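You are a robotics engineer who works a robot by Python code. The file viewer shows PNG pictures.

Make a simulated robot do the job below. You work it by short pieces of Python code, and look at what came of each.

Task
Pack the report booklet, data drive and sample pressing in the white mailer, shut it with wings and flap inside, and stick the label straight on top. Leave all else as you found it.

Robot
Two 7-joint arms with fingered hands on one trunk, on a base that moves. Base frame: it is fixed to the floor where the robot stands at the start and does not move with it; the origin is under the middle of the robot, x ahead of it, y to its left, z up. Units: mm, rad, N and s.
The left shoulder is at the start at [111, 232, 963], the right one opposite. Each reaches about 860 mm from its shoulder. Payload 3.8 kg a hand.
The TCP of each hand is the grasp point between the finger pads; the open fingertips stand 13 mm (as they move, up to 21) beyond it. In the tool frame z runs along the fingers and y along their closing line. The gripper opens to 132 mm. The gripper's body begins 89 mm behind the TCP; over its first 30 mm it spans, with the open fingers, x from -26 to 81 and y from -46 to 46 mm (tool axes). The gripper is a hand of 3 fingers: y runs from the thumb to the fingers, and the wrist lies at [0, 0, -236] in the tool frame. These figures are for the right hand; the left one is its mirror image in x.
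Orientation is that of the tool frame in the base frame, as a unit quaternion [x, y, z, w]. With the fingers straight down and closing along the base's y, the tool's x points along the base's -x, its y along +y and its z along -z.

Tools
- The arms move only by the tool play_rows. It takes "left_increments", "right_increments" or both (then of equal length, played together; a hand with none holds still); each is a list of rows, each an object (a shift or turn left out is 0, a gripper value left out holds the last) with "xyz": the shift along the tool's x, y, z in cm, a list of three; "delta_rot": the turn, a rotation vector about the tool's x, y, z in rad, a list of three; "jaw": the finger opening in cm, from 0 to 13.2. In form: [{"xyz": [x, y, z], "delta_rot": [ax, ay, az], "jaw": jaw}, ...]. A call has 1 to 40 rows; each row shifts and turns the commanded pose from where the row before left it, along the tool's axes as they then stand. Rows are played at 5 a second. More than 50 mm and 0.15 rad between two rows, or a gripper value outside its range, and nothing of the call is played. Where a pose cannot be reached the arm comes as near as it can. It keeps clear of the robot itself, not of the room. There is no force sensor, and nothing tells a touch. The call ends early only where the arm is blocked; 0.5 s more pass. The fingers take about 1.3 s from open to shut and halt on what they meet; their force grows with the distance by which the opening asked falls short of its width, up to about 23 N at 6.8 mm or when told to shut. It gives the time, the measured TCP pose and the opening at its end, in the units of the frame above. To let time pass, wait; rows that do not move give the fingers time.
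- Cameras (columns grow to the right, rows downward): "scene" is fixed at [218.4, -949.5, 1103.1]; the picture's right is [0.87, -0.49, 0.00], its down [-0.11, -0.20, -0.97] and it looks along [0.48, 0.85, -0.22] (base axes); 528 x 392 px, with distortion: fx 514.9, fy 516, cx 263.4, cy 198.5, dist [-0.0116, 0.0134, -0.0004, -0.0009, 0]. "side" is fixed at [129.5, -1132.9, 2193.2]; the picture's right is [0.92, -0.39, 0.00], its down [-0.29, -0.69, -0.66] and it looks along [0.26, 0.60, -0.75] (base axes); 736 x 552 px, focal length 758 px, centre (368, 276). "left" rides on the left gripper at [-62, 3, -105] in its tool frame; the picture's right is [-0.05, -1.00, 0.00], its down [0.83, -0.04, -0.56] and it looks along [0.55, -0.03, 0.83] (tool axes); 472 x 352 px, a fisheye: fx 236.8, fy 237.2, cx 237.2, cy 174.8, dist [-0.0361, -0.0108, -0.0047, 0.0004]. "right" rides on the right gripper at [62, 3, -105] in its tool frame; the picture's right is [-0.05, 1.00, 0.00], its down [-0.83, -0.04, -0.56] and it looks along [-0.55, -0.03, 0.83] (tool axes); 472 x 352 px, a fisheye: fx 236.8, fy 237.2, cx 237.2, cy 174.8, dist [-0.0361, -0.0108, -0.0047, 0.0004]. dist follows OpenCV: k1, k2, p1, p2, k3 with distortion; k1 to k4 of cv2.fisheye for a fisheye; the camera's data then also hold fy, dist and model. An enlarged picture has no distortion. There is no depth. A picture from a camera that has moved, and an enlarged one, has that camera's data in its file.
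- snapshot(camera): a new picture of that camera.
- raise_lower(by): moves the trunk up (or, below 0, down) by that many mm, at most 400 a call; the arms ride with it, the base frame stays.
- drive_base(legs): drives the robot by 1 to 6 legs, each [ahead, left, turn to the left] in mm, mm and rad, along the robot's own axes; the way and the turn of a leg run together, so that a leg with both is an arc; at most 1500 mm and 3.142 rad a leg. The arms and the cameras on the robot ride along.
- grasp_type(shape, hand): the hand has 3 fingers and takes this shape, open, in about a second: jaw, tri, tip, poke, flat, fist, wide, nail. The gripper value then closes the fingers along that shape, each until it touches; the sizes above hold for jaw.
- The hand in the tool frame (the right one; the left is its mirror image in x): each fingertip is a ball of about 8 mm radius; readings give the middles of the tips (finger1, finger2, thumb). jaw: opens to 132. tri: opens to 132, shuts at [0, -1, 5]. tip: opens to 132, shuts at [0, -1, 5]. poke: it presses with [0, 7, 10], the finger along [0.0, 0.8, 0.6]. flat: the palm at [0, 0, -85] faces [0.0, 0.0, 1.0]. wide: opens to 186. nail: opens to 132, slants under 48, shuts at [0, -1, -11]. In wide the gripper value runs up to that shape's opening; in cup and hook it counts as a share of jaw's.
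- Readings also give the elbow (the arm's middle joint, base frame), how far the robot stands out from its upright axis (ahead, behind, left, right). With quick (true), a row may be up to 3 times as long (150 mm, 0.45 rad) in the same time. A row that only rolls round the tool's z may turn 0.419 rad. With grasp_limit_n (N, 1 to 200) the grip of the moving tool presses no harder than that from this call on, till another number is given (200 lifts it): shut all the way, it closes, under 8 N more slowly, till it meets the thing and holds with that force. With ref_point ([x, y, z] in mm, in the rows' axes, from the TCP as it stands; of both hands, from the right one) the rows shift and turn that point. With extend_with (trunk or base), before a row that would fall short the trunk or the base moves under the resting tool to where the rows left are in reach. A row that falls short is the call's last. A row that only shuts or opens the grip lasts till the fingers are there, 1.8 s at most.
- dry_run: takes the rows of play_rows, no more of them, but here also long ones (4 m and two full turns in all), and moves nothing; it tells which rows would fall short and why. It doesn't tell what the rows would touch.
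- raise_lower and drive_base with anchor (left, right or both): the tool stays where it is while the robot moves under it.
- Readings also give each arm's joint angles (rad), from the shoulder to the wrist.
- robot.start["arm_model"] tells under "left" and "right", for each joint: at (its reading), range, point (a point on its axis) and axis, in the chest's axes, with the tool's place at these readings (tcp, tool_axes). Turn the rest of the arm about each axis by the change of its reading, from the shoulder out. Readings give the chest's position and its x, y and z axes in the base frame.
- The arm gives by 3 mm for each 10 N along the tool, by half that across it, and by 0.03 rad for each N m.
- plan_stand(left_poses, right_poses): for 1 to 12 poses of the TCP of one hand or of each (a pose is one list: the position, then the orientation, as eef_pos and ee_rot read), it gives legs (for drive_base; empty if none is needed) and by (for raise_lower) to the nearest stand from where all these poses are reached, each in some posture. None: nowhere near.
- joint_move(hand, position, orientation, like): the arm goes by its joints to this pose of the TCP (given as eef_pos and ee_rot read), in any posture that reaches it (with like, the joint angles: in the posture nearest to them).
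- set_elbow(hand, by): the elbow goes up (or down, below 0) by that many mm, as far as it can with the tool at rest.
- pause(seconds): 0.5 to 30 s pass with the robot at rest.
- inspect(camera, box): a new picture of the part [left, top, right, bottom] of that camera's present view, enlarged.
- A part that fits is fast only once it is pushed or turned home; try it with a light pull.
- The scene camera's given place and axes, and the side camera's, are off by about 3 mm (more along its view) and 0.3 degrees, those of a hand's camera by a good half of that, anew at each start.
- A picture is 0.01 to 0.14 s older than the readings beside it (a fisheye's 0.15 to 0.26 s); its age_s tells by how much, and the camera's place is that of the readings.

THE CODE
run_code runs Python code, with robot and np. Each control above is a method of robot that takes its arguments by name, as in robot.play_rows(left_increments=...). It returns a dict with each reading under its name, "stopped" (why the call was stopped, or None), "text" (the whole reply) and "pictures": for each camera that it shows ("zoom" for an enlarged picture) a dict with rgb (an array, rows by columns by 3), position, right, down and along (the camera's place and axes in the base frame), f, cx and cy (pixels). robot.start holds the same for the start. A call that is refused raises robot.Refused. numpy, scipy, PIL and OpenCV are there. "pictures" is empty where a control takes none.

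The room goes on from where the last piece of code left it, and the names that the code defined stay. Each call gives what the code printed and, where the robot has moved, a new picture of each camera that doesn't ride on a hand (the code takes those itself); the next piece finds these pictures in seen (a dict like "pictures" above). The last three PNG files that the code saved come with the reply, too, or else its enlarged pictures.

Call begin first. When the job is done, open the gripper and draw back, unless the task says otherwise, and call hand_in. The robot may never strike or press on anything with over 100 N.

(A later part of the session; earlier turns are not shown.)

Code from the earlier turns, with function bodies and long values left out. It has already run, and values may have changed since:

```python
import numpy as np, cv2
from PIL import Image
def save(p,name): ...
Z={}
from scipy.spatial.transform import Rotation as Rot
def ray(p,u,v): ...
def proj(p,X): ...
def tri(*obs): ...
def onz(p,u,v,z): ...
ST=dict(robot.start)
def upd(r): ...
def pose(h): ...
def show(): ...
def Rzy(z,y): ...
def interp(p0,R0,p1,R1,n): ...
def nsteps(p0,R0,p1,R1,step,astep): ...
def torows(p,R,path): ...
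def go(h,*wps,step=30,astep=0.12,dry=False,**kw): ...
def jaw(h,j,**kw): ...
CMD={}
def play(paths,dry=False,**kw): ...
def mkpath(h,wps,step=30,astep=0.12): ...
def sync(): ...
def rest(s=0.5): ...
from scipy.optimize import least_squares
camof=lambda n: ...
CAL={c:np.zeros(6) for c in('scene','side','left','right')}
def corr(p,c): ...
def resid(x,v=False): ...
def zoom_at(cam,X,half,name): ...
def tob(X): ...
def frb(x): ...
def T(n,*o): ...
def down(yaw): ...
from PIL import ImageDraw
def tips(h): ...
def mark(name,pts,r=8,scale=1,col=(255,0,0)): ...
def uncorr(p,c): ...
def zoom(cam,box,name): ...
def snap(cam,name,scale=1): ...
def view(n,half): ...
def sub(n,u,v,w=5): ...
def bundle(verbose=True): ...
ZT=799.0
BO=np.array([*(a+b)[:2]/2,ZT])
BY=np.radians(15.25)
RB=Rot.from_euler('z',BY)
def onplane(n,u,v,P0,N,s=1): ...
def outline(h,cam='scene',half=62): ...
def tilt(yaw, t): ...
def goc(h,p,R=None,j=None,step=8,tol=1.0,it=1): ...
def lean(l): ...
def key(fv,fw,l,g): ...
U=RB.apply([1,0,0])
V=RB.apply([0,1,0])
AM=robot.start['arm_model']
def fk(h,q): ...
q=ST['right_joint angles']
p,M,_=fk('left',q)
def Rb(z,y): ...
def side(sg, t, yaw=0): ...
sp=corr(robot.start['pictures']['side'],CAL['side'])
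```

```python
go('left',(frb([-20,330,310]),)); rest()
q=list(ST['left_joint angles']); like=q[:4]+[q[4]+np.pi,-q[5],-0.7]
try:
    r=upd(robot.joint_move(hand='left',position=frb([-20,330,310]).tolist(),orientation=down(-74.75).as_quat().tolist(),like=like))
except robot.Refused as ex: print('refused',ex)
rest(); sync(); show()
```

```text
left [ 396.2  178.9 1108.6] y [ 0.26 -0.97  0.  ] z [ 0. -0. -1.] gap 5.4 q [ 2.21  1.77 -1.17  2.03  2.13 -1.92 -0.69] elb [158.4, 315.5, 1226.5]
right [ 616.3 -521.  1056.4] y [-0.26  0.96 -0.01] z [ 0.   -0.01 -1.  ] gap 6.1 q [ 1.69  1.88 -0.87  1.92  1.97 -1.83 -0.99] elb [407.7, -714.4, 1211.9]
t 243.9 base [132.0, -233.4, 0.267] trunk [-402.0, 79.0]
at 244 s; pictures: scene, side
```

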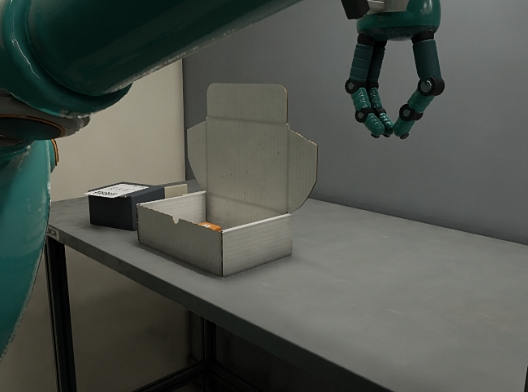

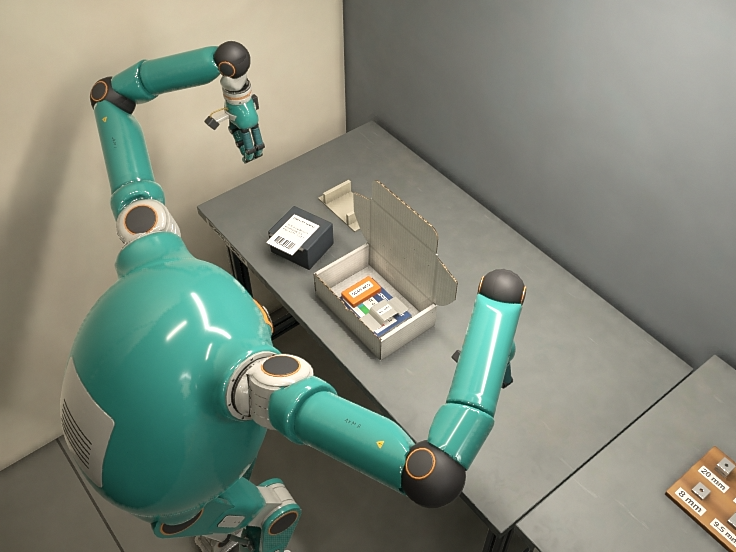

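```python
VC=-0.8
def go2(L,Rr,step=25,astep=0.12,**kw):
    # lists of waypoints of equal length, played in sync
    P={'left':[],'right':[]}; cur={h:CMD[h] for h in P}
    for wl,wr in zip(L,Rr):
        tg={}
        for h,w in(('left',wl),('right',wr)):
            w=w or (None,)
            tg[h]=(np.array(w[0],float) if w[0] is not None else cur[h][0], w[1] if len(w)>1 and w[1] is not None else cur[h][1], w[2] if len(w)>2 else None)
        n=max(nsteps(*cur[h],tg[h][0],tg[h][1],step,astep) for h in P)
        for h in P:
            P[h]+=[(a,b,tg[h][2]) for a,b in interp(*cur[h],tg[h][0],tg[h][1],n)]; cur[h]=tg[h][:2]
    return play(P,**kw)
def sym(pts,t=30,yaw=0,**kw):
    return go2([(frb([u,VC+v,w]),side(1,t,yaw)) for u,v,w in pts],[(frb([u,VC-v,w]),side(-1,t,yaw)) for u,v,w in pts],**kw)
def wingtcp(phi,r=48,w=140,t=30):
    f=np.radians(phi); u=158.5-r*np.sin(f)+9.5*np.cos(f)+12*np.clip(4*np.cos(f),-1,1); v=112.5+r*np.cos(f)+9.5*np.sin(f)
    return (u,v+5*np.cos(np.radians(t)),w+2)
sym([(120,300,230),(192,260,160)]); sym([(192,165,142)],step=15); rest(); show()
snap('left','l16',2); snap('right','r10',2)
```

```text
ERR left [ 0.2  1.8 -1.2] 0.004
left [644.6  76.2 940.3] y [ 0.14 -0.48  0.86] z [ 0.23 -0.83 -0.5 ] gap 5.4 q [ 1.43  1.22 -0.96  1.36  2.48 -1.16 -1.35] elb [292.8, 301.7, 1072.8]
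right [ 731.6 -242.7  942.2] y [-0.13  0.48  0.87] z [-0.23  0.84 -0.5 ] gap 6.1 q [ 1.39  1.19 -0.89  1.34  2.44 -1.2  -1.34] elb [540.2, -607.3, 1064.5]
t 249.8 base [132.0, -233.4, 0.267] trunk [-402.0, 79.0]
at 250 s; pictures: scene, side, l16.png, r10.png
```

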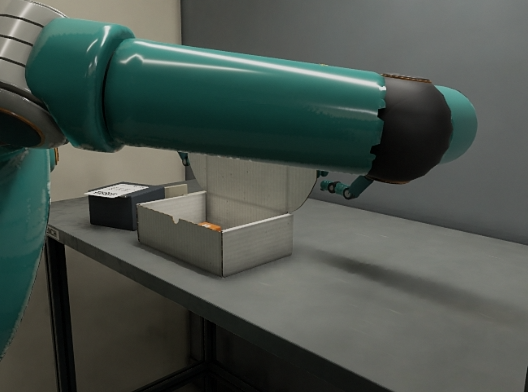

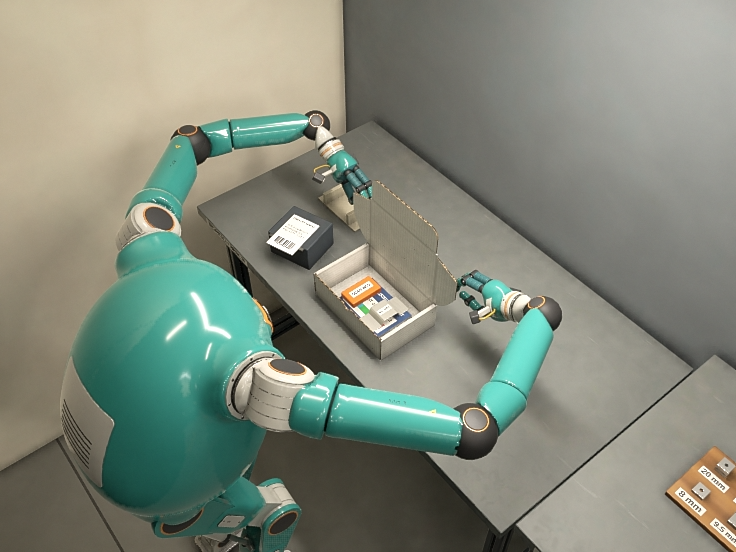

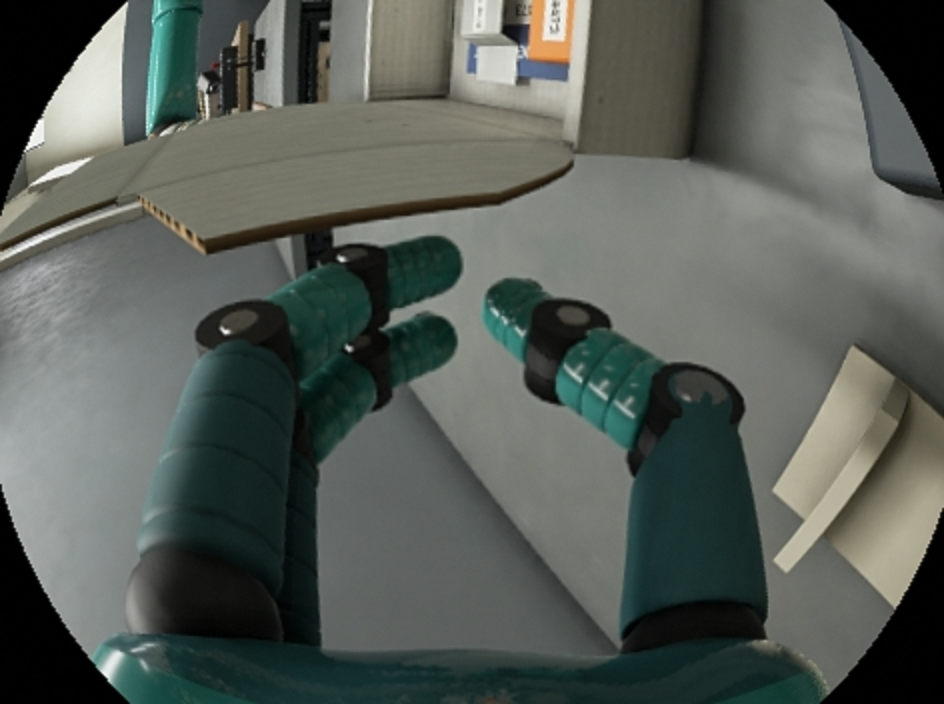

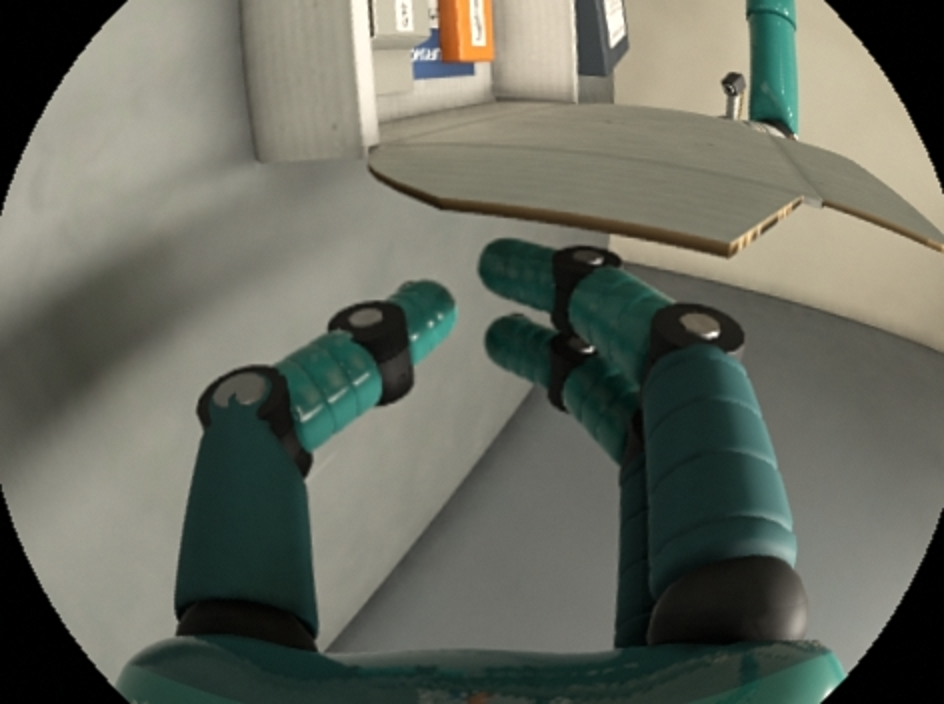

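```python
def wingpath(h,phis,r=48,w=128,t=30):
    sg=1 if h=='left' else -1
    return [(frb([u,VC+sg*v,ww]),side(sg,t)) for u,v,ww in [wingtcp(f,r,w,t) for f in phis]]
go('right',(frb([188,VC-166,130]),),step=10)
play({'right':wingpath('right',np.arange(0,46,5))}); rest()
snap('left','l16',2); snap('right','r10',2); zoom_at('side',frb([110,0,140]),75,'d8')
```

```text
ERR right [2.5 0.3 0.7] 0.007
at 254 s; pictures: scene, side, l16.png, r10.png, d8.png
```

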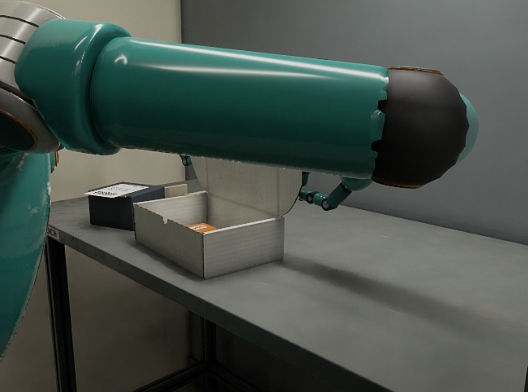

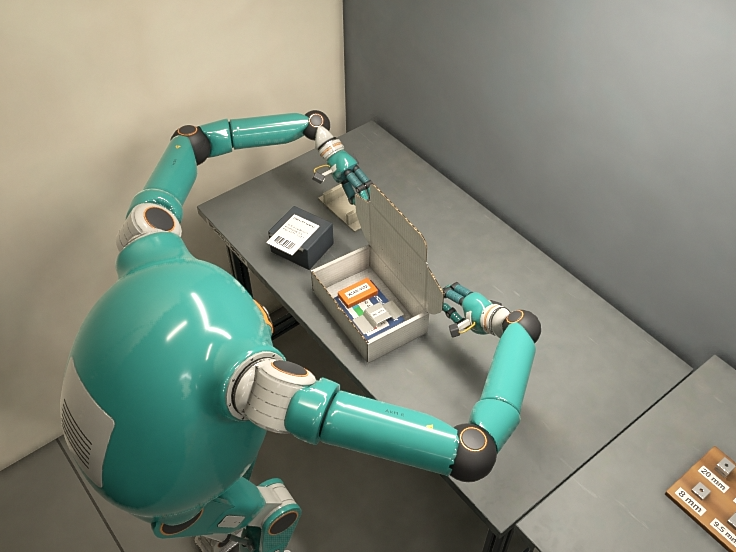

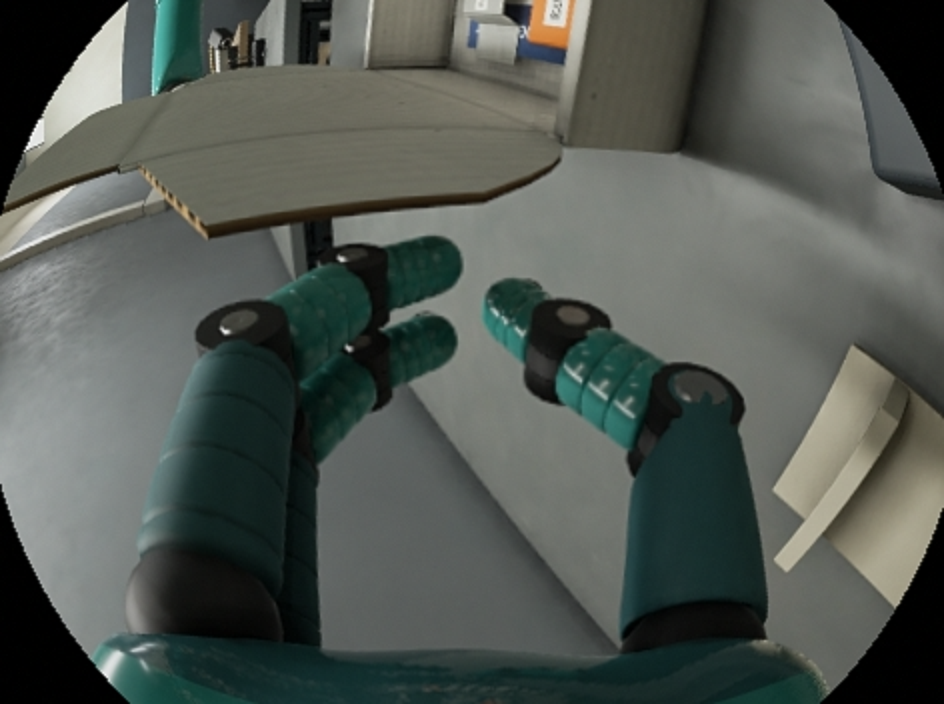

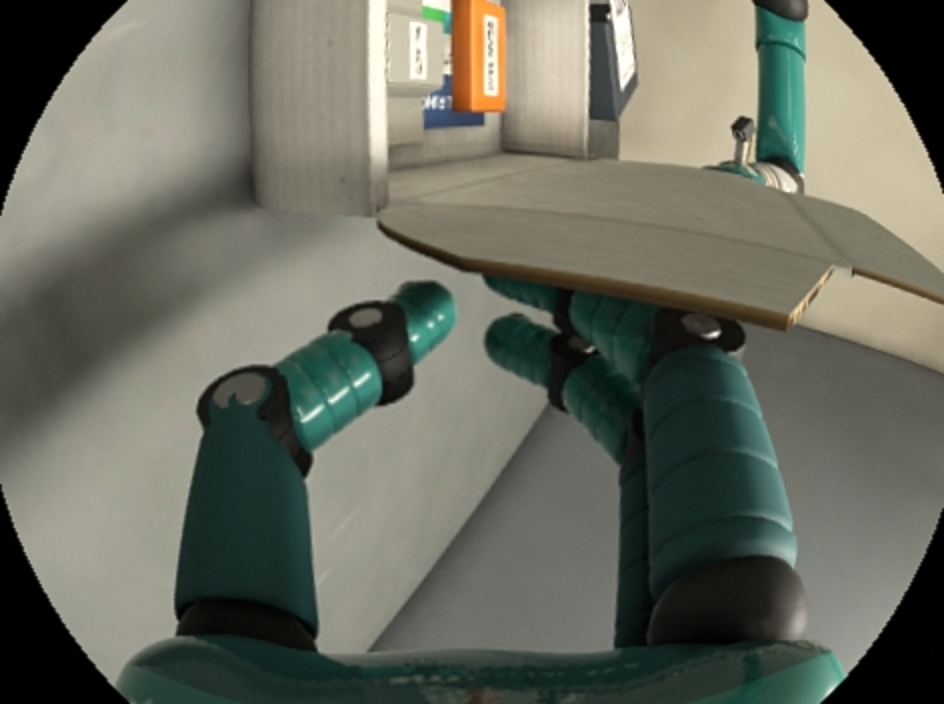

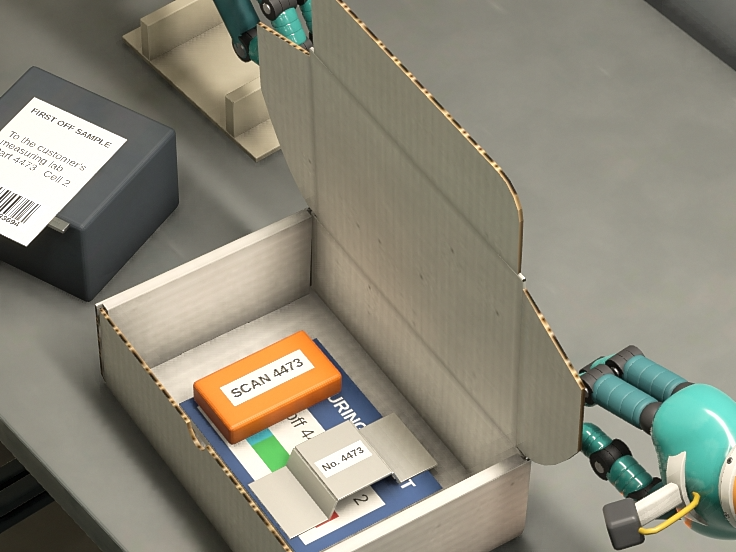

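```python
go('right',(frb([180,-175,135]),),step=10)
sym([(192,260,160),(100,300,260)],t=45); 
go2([(frb([40,300,290]),down(-74.75))],[(frb([40,-300,290]),down(105.25))]); rest()
BO0,BY0=BO.copy(),BY
S={'x':BO[0]+VC*V[0],'y':BO[1]+VC*V[1],'yaw':np.degrees(BY),'a':0.,'L':0.,'R':0.,'F':0.}
HU,HW,CV,LS,FL=157.5,76.,112.,154.,66.
def lidp(s,n,v,a): 
    a=np.radians(a); return np.array([HU-s*np.sin(a)-n*np.cos(a),v,HW+s*np.cos(a)-n*np.sin(a)])
def wingp(sg,r,s,a,phi,m=0):
    f=np.radians(phi); return lidp(s,r*np.sin(f)-m*np.cos(f),sg*(CV+r*np.cos(f)+m*np.sin(f)),a)
def flapp(q,v,a,psi,m=0):
    f=np.radians(psi); return lidp(LS+q*np.cos(f)+m*np.sin(f),q*np.sin(f)-m*np.cos(f),v,a)
WING=[(3,1.5),(16,5),(31,16),(47,34),(65,67),(65,124.5),(2,146.5)]
def mp(k,S):
    if k[0]=='b':  # bFRt
        q=np.array([0 if k[1]=='F' else 159,124.5*(1 if k[2]=='L' else -1),75 if k[3]=='t' else 1.])
    elif k[0]=='l': q=lidp(LS,0,113*(1 if k[1]=='L' else -1),S['a'])
    elif k[0]=='w': q=wingp(1 if k[1]=='L' else -1,*WING[int(k[2])],S['a'],S[k[1]])
    elif k[0]=='f': q=flapp(*{'0':(0,108),'1':(52,108),'2':(66,88)}[k[2]]*np.array([1,1 if k[1]=='L' else -1]),S['a'],S['F'])
    elif k=='notch': q=np.array([1,0,63.6])
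    return np.array([S['x'],S['y'],ZT])+Rot.from_euler('z',S['yaw'],degrees=True).apply(q)
LINES=[['bFLt','bFRt','bBRt','bBLt','bFLt','bFLb','bFRb','bBRb','bBRt'],['bFRt','bFRb'],['wL0','lL','lR','wR0'],['wL%d'%i for i in range(7)],['wR%d'%i for i in range(7)],['fL0','fL1','fL2','fR2','fR1','fR0']]
def overlay(n,scale=1,S_=None,out=None):
    S_=S_ or S; p=Z[n]; im=Image.fromarray(p['rgb']); im=im.resize((im.width*scale,im.height*scale),Image.BICUBIC); d=ImageDraw.Draw(im)
    for L in LINES:
        P=[mp(k,S_) for k in L]; pts=[]
        for a,b in zip(P,P[1:]): pts+=[tuple((proj(p,a+(b-a)*t)+.5)*scale-.5) for t in np.linspace(0,1,8)]
        d.line(pts,fill=(255,0,0))
    im.save((out or n)+'.png')
def fit(obs,free):
    def res(x):
        S2=dict(S,**dict(zip(free,x))); out=[]
        for k,n,u,v in obs:
            X=mp(k,S2); out+=list((proj(Z[n],X)-[u,v])*np.linalg.norm(X-Z[n]['position'])/Z[n]['f'])
        return np.array(out)
    sol=least_squares(res,[S[k] for k in free],loss='soft_l1'); S.update(zip(free,sol.x))
    print({k:round(float(v),1) for k,v in S.items()},'res mm',np.hypot(*res(sol.x).reshape(-1,2).T).round(1))
def setframe():
    global BO,BY,RB,U,V
    BO=np.array([S['x'],S['y'],ZT]); BY=np.radians(S['yaw']); RB=Rot.from_euler('z',BY); U=RB.apply([1,0,0]); V=RB.apply([0,1,0])
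def look():
    zoom('side',[280,170,490,372],'dd'); zoom('scene',[105,75,345,290],'ss')
look()
```

```text
ERR left [-1.1  3.  -1.2] 0.01
ERR left [0.6 1.  2.3] 0.003
ERR right [ 1.  -0.1  2.4] 0.003
at 260 s; pictures: scene, side, dd.png, ss.png
```

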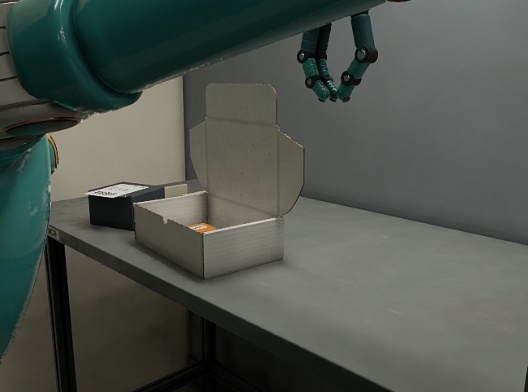

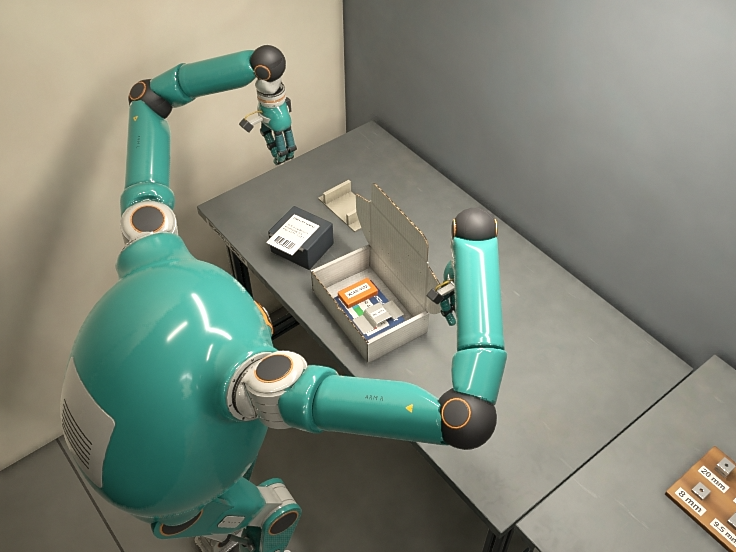

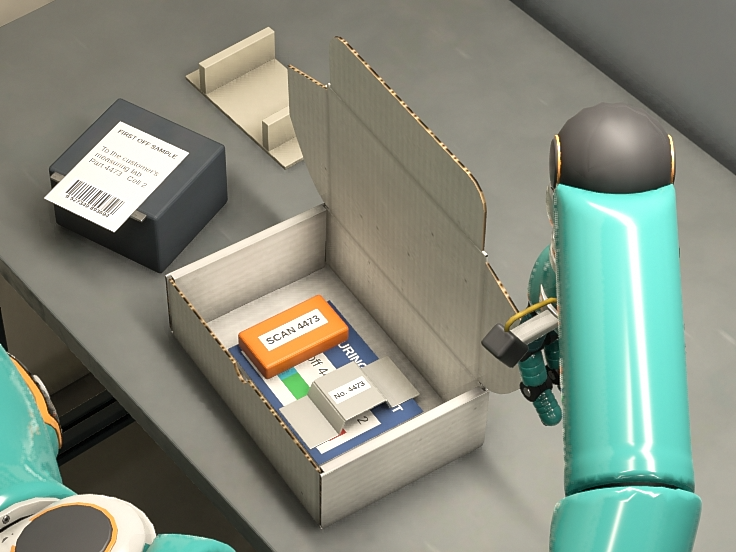

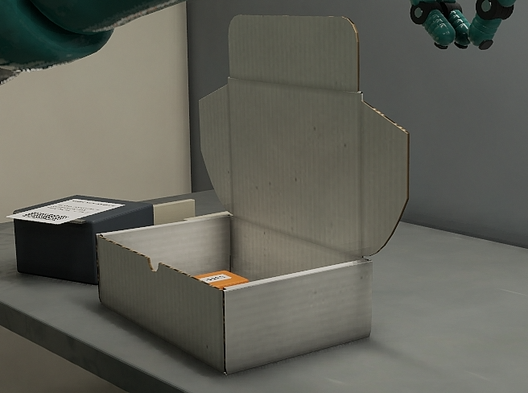

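```python
fit([('bFLt','dd',166,276),('bFRt','dd',322,475),('bFRb','dd',322,527),('bBRt','dd',488,392),('bBRb','dd',483,444),('lL','dd',328,85),('lR','dd',484,253),('wL5','dd',289,66),
('bFLt','ss',96,235),('bFRt','ss',224,291),('bFRb','ss',226,374),('bBRt','ss',372,261),('bBRb','ss',371,336),('lL','ss',228,77),('lR','ss',362,93),('wL5','ss',199,99),('wR5','ss',408,134),('wR4','ss',407,198)],['x','y','yaw','a','L','R'])
overlay('dd'); overlay('ss')
```

```text
{'x': 486.5, 'y': -126.6, 'yaw': 9.1, 'a': 0.9, 'L': -0.4, 'R': 1.7, 'F': 0.0} res mm [0.9 0.5 2.  0.8 1.7 1.5 3.2 1.4 0.8 0.8 0.9 1.2 1.2 0.5 0.7 1.2 1.2 0.3]
at 260 s; pictures: dd.png, ss.png
```

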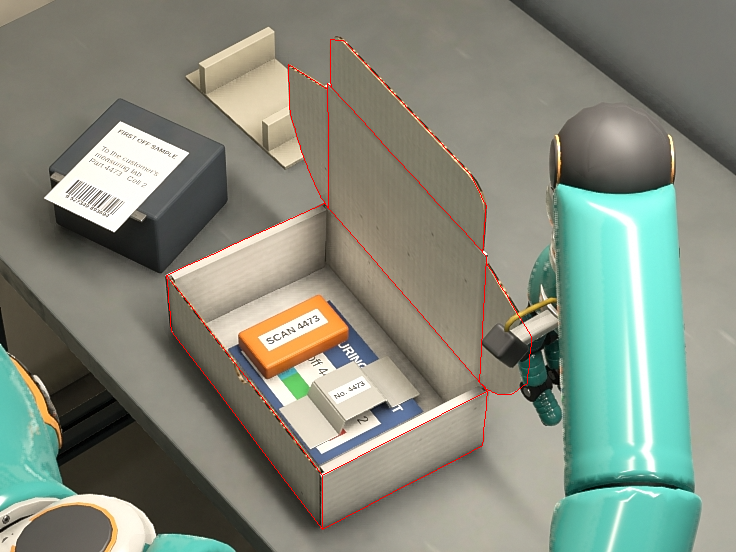

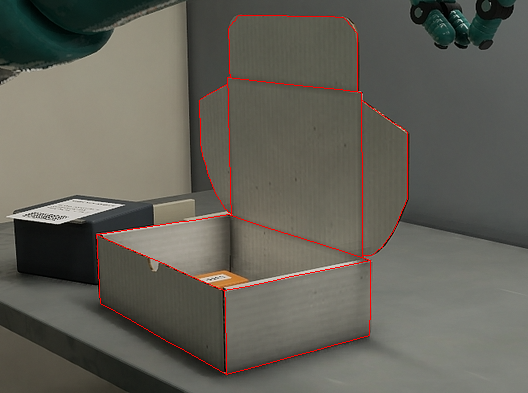

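```python
def boxT(S_): return np.array([S_['x'],S_['y'],ZT]),Rot.from_euler('z',S_['yaw'],degrees=True)
def wingpose(sg,S_,phi,r=46,s=98,t=15,l=10,back=0):
    a=S_['a']; o,Rw=boxT(S_)
    P=wingp(sg,r,s,a,phi); er=wingp(sg,r+1,s,a,phi)-P; es=wingp(sg,r,s+1,a,phi)-P; em=wingp(sg,r,s,a,phi,1)-P
    t=np.radians(t); l=np.radians(l)
    body=(es*np.cos(t)+er*np.sin(t))*np.cos(l)+em*np.sin(l)
    R=Rw*Rzy(-body,-em)
    return o+Rw.apply(P)-R.apply([0,0.8,3.5+back]),R
S0=dict(S,x=BO0[0]+VC*V[0],y=BO0[1]+VC*V[1],yaw=15.25,a=0)
upd(robot.raise_lower(by=60)); rest(); sync(); show()
for h,sg in(('left',1),('right',-1)):
    go(h,wingpose(sg,S,0,back=90),wingpose(sg,S,0),wingpose(sg,S0,0),wingpose(sg,S0,40),wingpose(sg,S0,80),wingpose(sg,S0,120),dry=True)
```

```text
left [ 463.8  166.3 1148.6] y [ 0.27 -0.96 -0.  ] z [-0.  0. -1.] gap 5.4 q [ 1.64  1.36 -0.8   1.76  1.87 -2.01 -0.68] elb [231.3, 297.0, 1251.8]
right [ 620.9 -411.8 1149.8] y [-0.26  0.97 -0.  ] z [-0. -0. -1.] gap 5.5 q [ 1.64  1.37 -0.81  1.75  1.87 -2.01 -0.7 ] elb [481.1, -638.5, 1252.8]
t 261.5 base [132.0, -233.4, 0.267] trunk [-462.0, 19.0]
every row is in reach
left fingertips at the last pose, as now bent (base frame): [[590.0, -32.0, 971.0], [607.0, -16.0, 977.0], [583.0, -8.0, 971.0]]
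every row is in reach
right fingertips at the last pose, as now bent (base frame): [[631.0, -176.0, 971.0], [654.0, -182.0, 977.0], [638.0, -202.0, 971.0]]
at 261 s; pictures: scene, side
```

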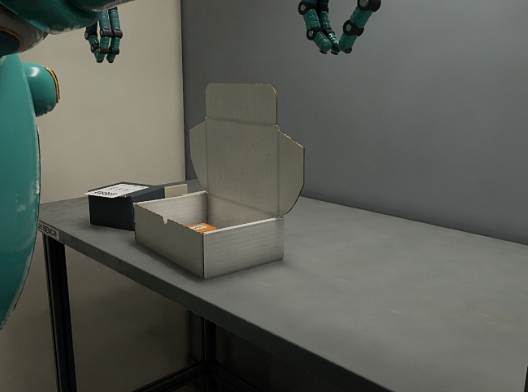

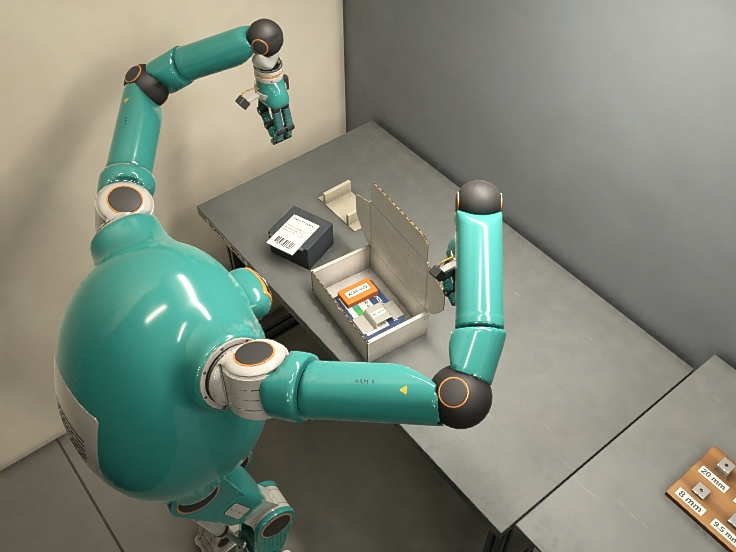

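```python
def off(w,d,j=None): return (w[0]+np.array(d,float),w[1],j)
wl,wr=wingpose(1,S,0),wingpose(-1,S,1)
go2([off(wl,[0,0,150]+40*V,44),off(wl,[0,0,70]+10*V,44)],[off(wr,[0,0,150]-40*V,44),off(wr,[0,0,70]-10*V,44)],step=22)
go2([wl],[wr],step=10); rest(); show()
for h,w in(('left',wl),('right',wr)): print(pose(h)[0]-w[0])
snap('left','l16',2); overlay('l16',2); snap('right','r10',2); overlay('r10',2)
```

```text
ERR left [-1.3  2.6  1.9] 0.007
left [615.9  54.4 977. ] y [-0.98 -0.12  0.16] z [-0.12 -0.28 -0.95] gap 43.8 q [ 1.61  0.85 -1.14  1.19  1.85 -1.64 -2.57] elb [358.0, 213.0, 1179.8]
right [ 665.5 -260.   976.9] y [-0.97 -0.18  0.15] z [-0.19  0.23 -0.95] gap 42.8 q [ 1.5   1.   -1.04  1.48  1.82 -1.57 -2.24] elb [538.0, -553.7, 1169.2]
t 268.1 base [132.0, -233.4, 0.267] trunk [-462.0, 19.0]
[-0.805 -0.717  0.795]
[-0.653 -1.258  0.708]
at 268 s; pictures: scene, side, l16.png, r10.png
```

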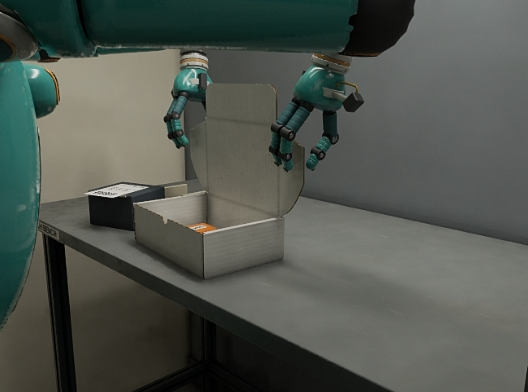

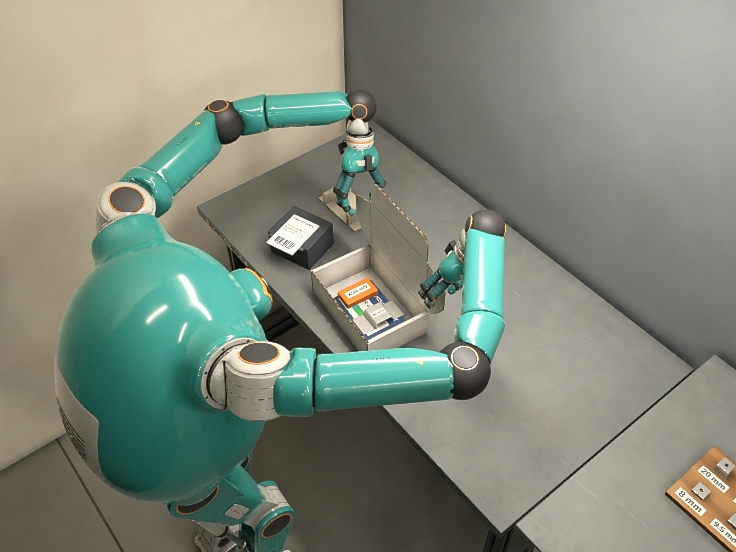

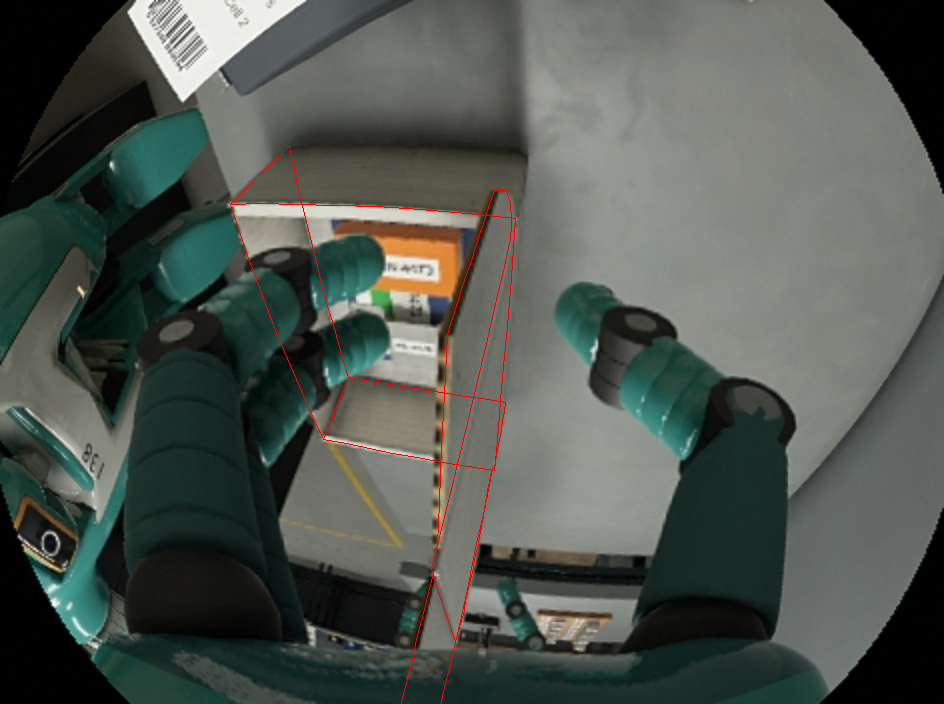

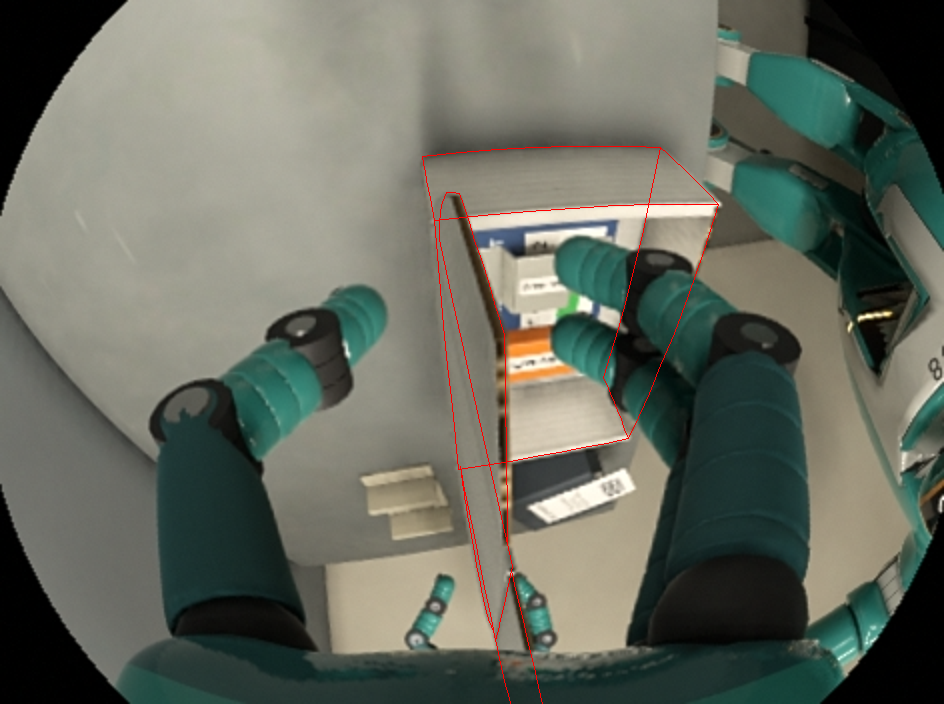

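```python
def jaw2(j,**kw): return upd(robot.play_rows(left_increments=[{'jaw':j/10}],right_increments=[{'jaw':j/10}],**kw))
jaw2(12,grasp_limit_n=16); jaw2(0); rest(); print(ST['left_finger_gap'],ST['right_finger_gap'],ST['left_fingertips'],ST['right_fingertips'])
def mixS(A,B,f): return {k:A[k]+(B[k]-A[k])*f for k in A}
def fold(seq,**kw):  # seq of (S,phiL,phiR)
    return play({'left':[wingpose(1,s_,a,**kw) for s_,a,b in seq],'right':[wingpose(-1,s_,b,**kw) for s_,a,b in seq]})
fold([(mixS(S,S0,f),0,0) for f in np.linspace(0.1,1,10)]+[(S0,f,f) for f in np.arange(4,46,4.1)]); rest()
S.update(S0); S['L']=S['R']=45
snap('left','l16',2); overlay('l16',2); snap('right','r10',2); overlay('r10',2); show()
```

```text
0.0 1.3 [[-11.3, 7.5, 4.7], [12.2, 7.2, 5.1], [0.1, -7.4, 3.4]] [[12.2, 6.9, 4.3], [-11.6, 7.1, 4.9], [-0.1, -6.9, 2.5]]
ERR left [-2.9  2.   0.3] 0.006
ERR right [ 2.3 -1.9  0.2] 0.005
left [582.4  41.5 976.5] y [-0.52 -0.84  0.17] z [ 0.13 -0.28 -0.95] gap 0.3 q [ 1.53  1.1  -1.13  1.7   1.75 -1.33 -1.45] elb [301.3, 268.4, 1188.8]
right [ 664.5 -244.3  976.4] y [-0.88  0.45  0.17] z [-0.02  0.31 -0.95] gap 1.2 q [ 1.49  1.09 -1.07  1.69  1.72 -1.37 -1.47] elb [529.9, -579.1, 1179.8]
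t 276.7 base [132.0, -233.4, 0.267] trunk [-462.0, 19.0]
at 277 s; pictures: scene, side, l16.png, r10.png
```

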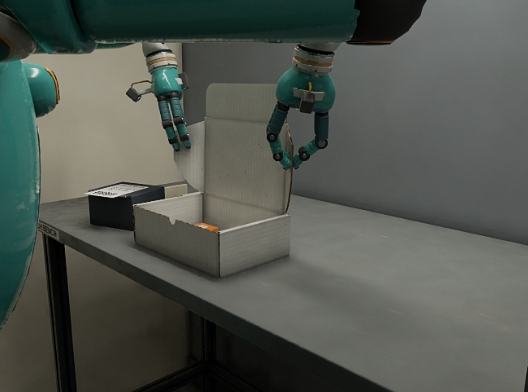

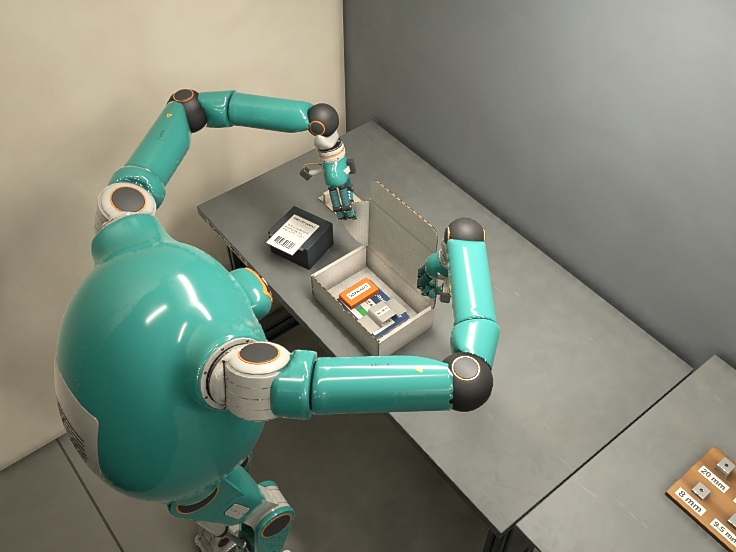

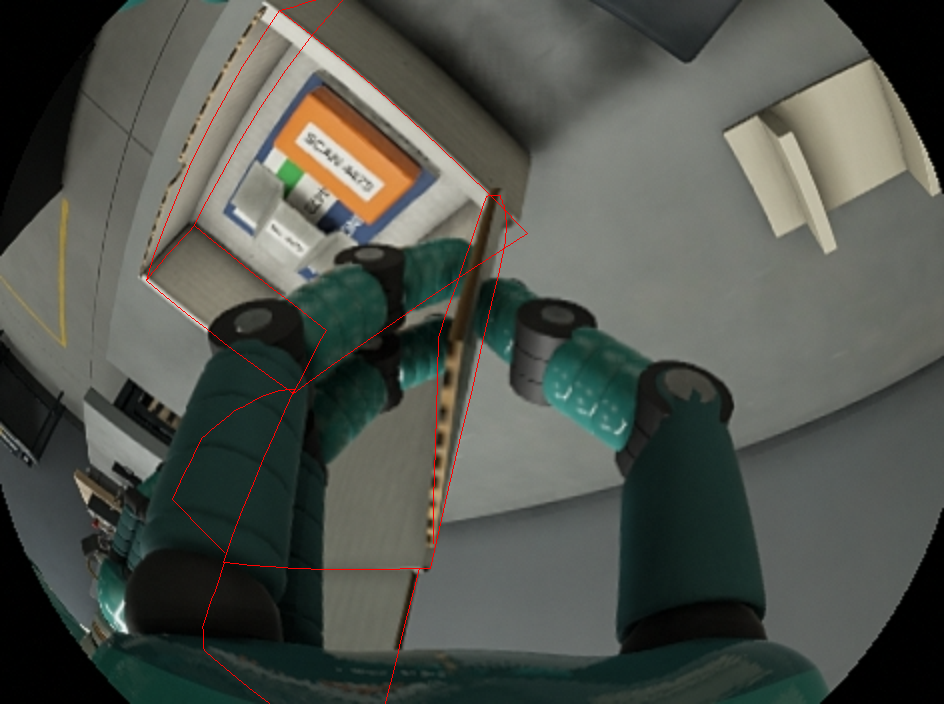

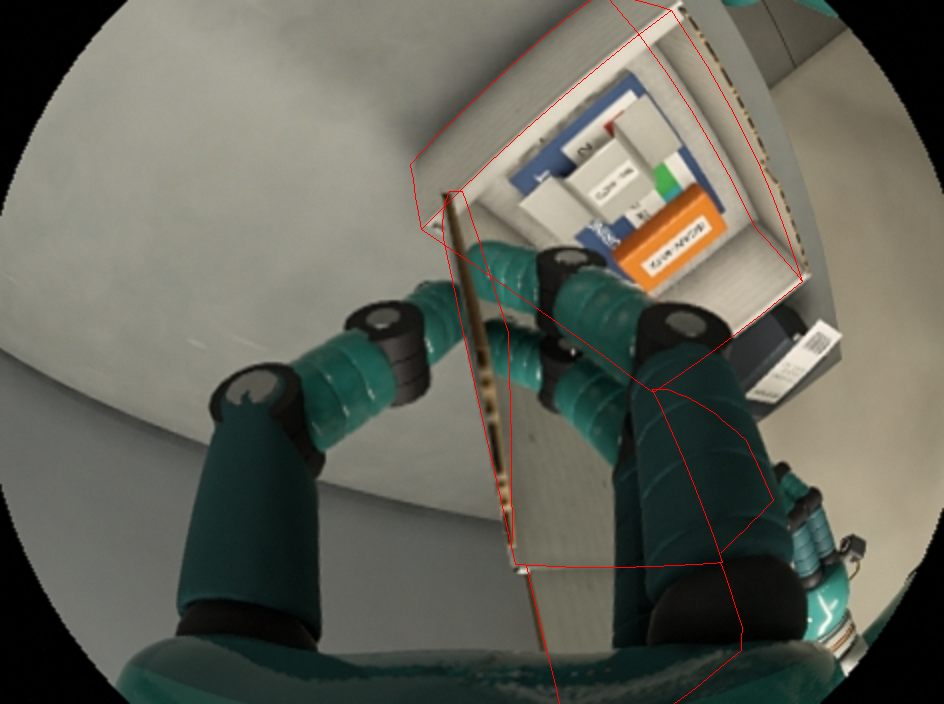

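```python
fold([(S0,f,f) for f in np.arange(49,92,4.2)]); rest()
print([ (pose(h)[0]-CMD[h][0]).round(1) for h in CMD])
fold([(S0,f,f) for f in np.arange(95,123,3.0)]); rest()
S['L']=S['R']=122
snap('left','l16',2); overlay('l16',2); snap('right','r10',2); overlay('r10',2); show()
```

```text
ERR left [-2.4  2.  -0.1] 0.006
[array([-2.4,  1.8, -0.2]), array([-0.5, -0.2,  0.9])]
ERR left [-1.   1.6  1. ] 0.006
ERR right [-0.3 -0.2  2.1] 0.006
left [591.7 -16.8 977.3] y [ 0.69 -0.7   0.16] z [ 0.29  0.07 -0.95] gap 0.4 q [ 1.7   0.89 -1.27  1.88  1.35 -1.47  0.33] elb [356.3, 213.0, 1206.5]
right [ 638.8 -189.2  978.4] y [0.24 0.96 0.16] z [ 0.29  0.09 -0.95] gap 1.3 q [ 1.64  0.89 -1.2   1.88  1.32 -1.52  0.3 ] elb [552.0, -510.3, 1193.8]
t 283.0 base [132.0, -233.4, 0.267] trunk [-462.0, 19.0]
at 283 s; pictures: scene, side, l16.png, r10.png
```

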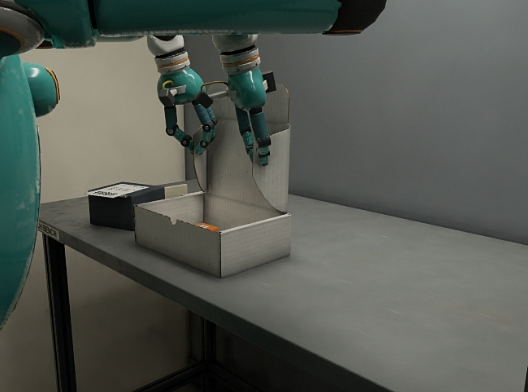

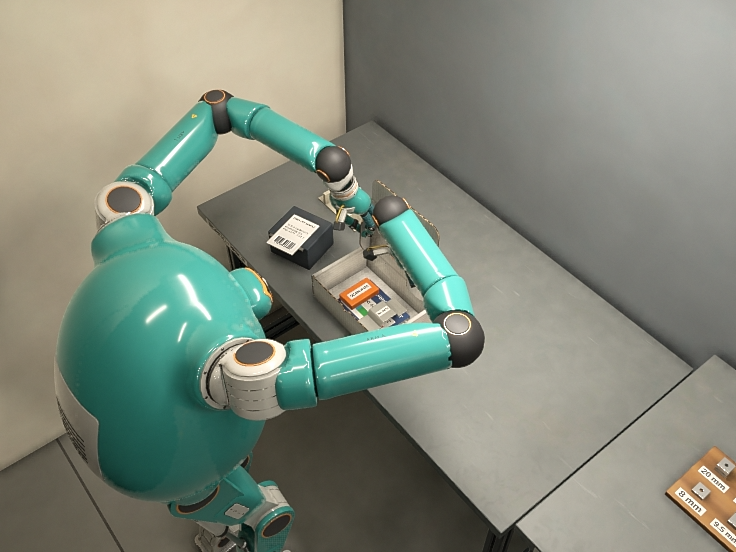

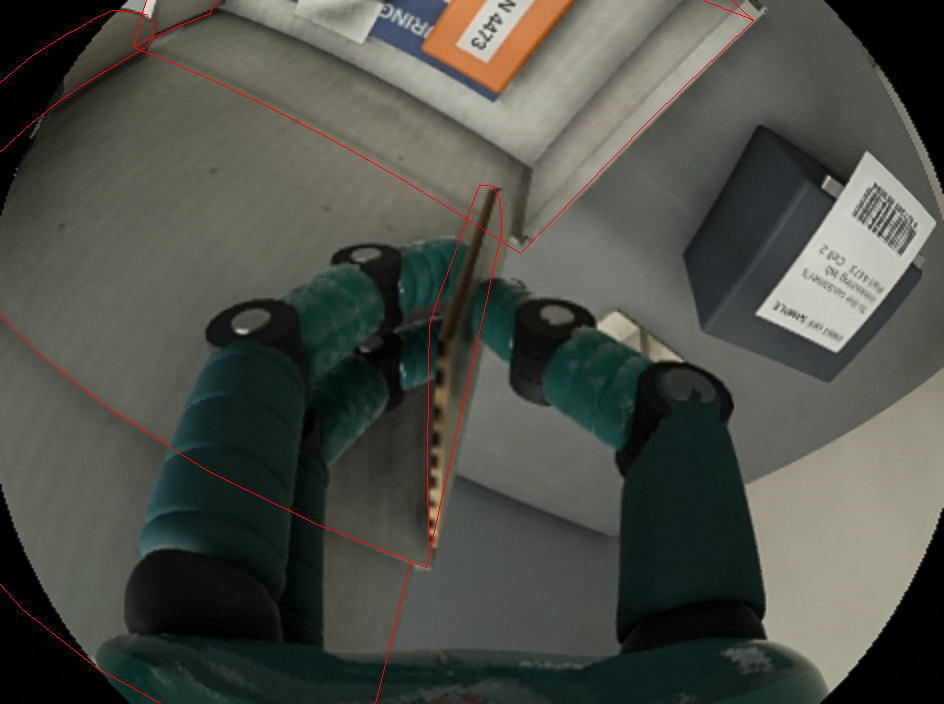

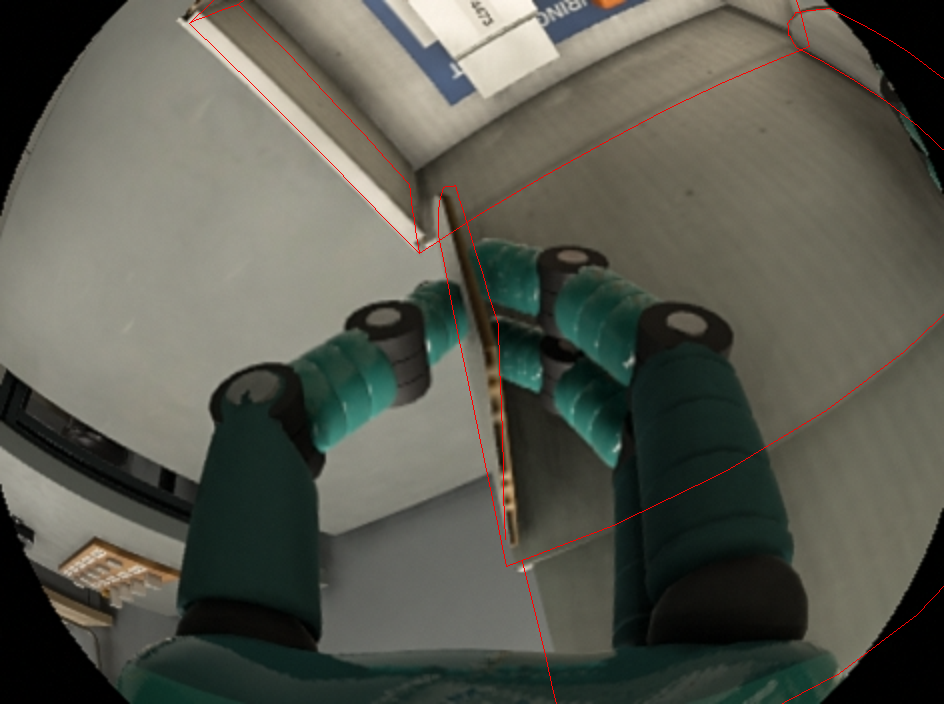

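```python
rest(3.0)
fold([(S0,f,f) for f in np.arange(118,87,-4)]); 
jaw2(20); jaw2(60); rest(1.0)
S['L']=S['R']=90
snap('left','l16',2); overlay('l16',2); snap('right','r10',2); overlay('r10',2)
```

```text
ERR left [-1.2  1.4  0.7] 0.002
at 291 s; pictures: scene, side, l16.png, r10.png
```

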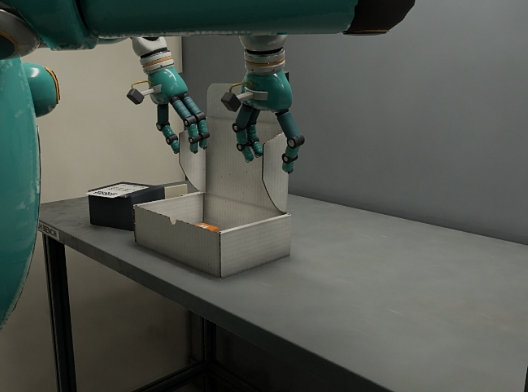

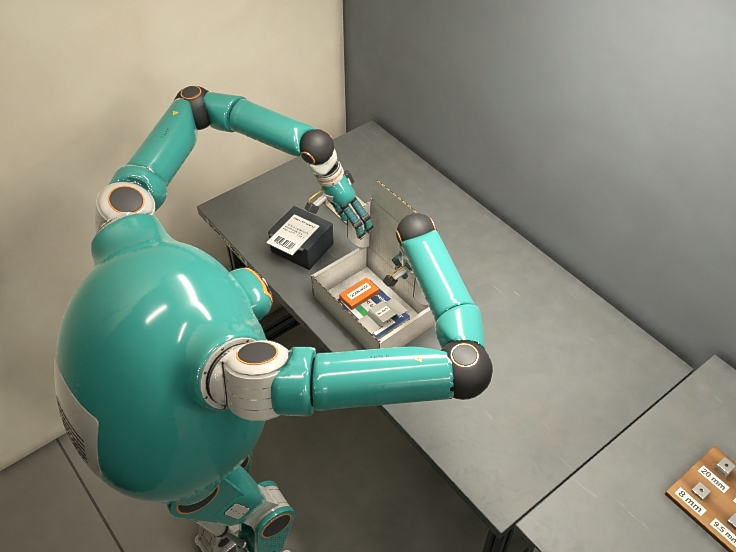

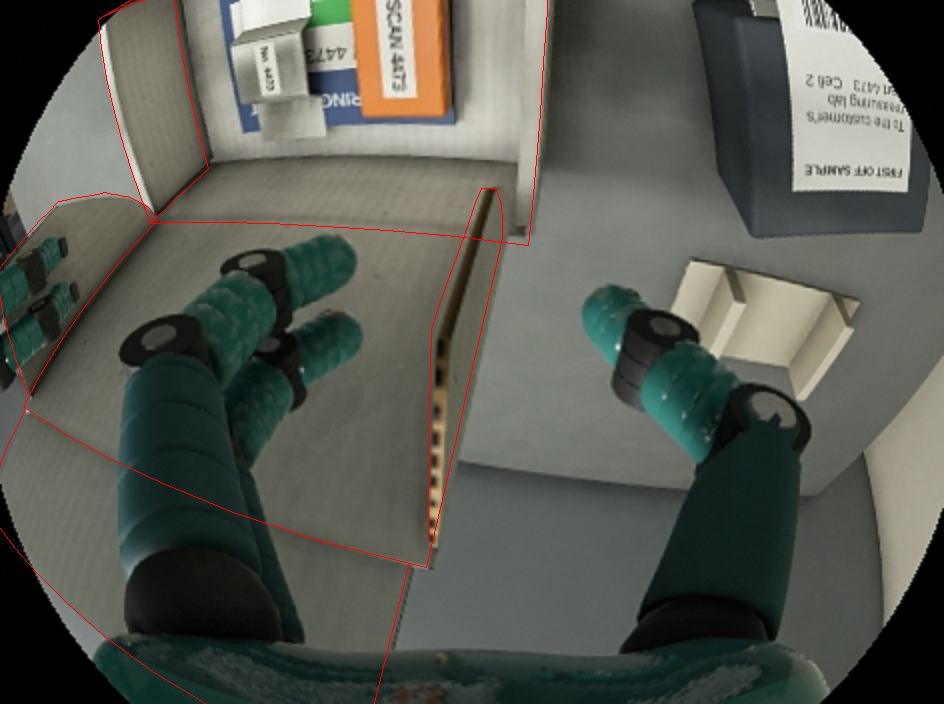

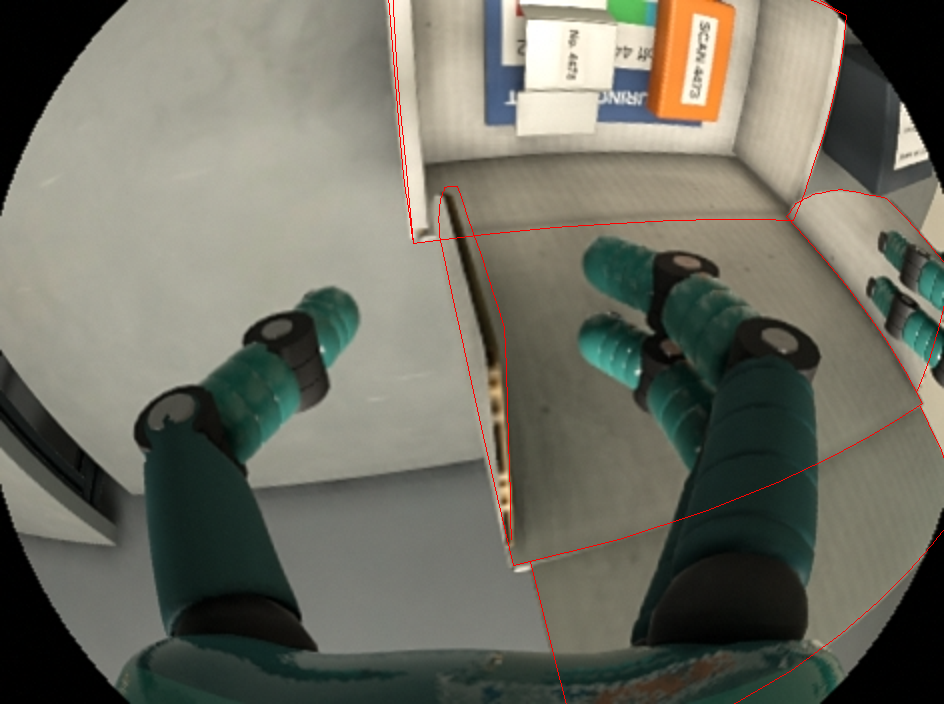

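```python
jaw2(12); jaw2(0)
fold([(S0,f,f) for f in np.arange(93,104,3)]); rest()
jaw2(20); jaw2(60); rest(1.0)
S['L']=S['R']=100
snap('left','l16',2); overlay('l16',2); snap('right','r10',2); overlay('r10',2)
```

```text
ERR left [-1.7  1.7  0.3] 0.004
at 299 s; pictures: scene, side, l16.png, r10.png
```

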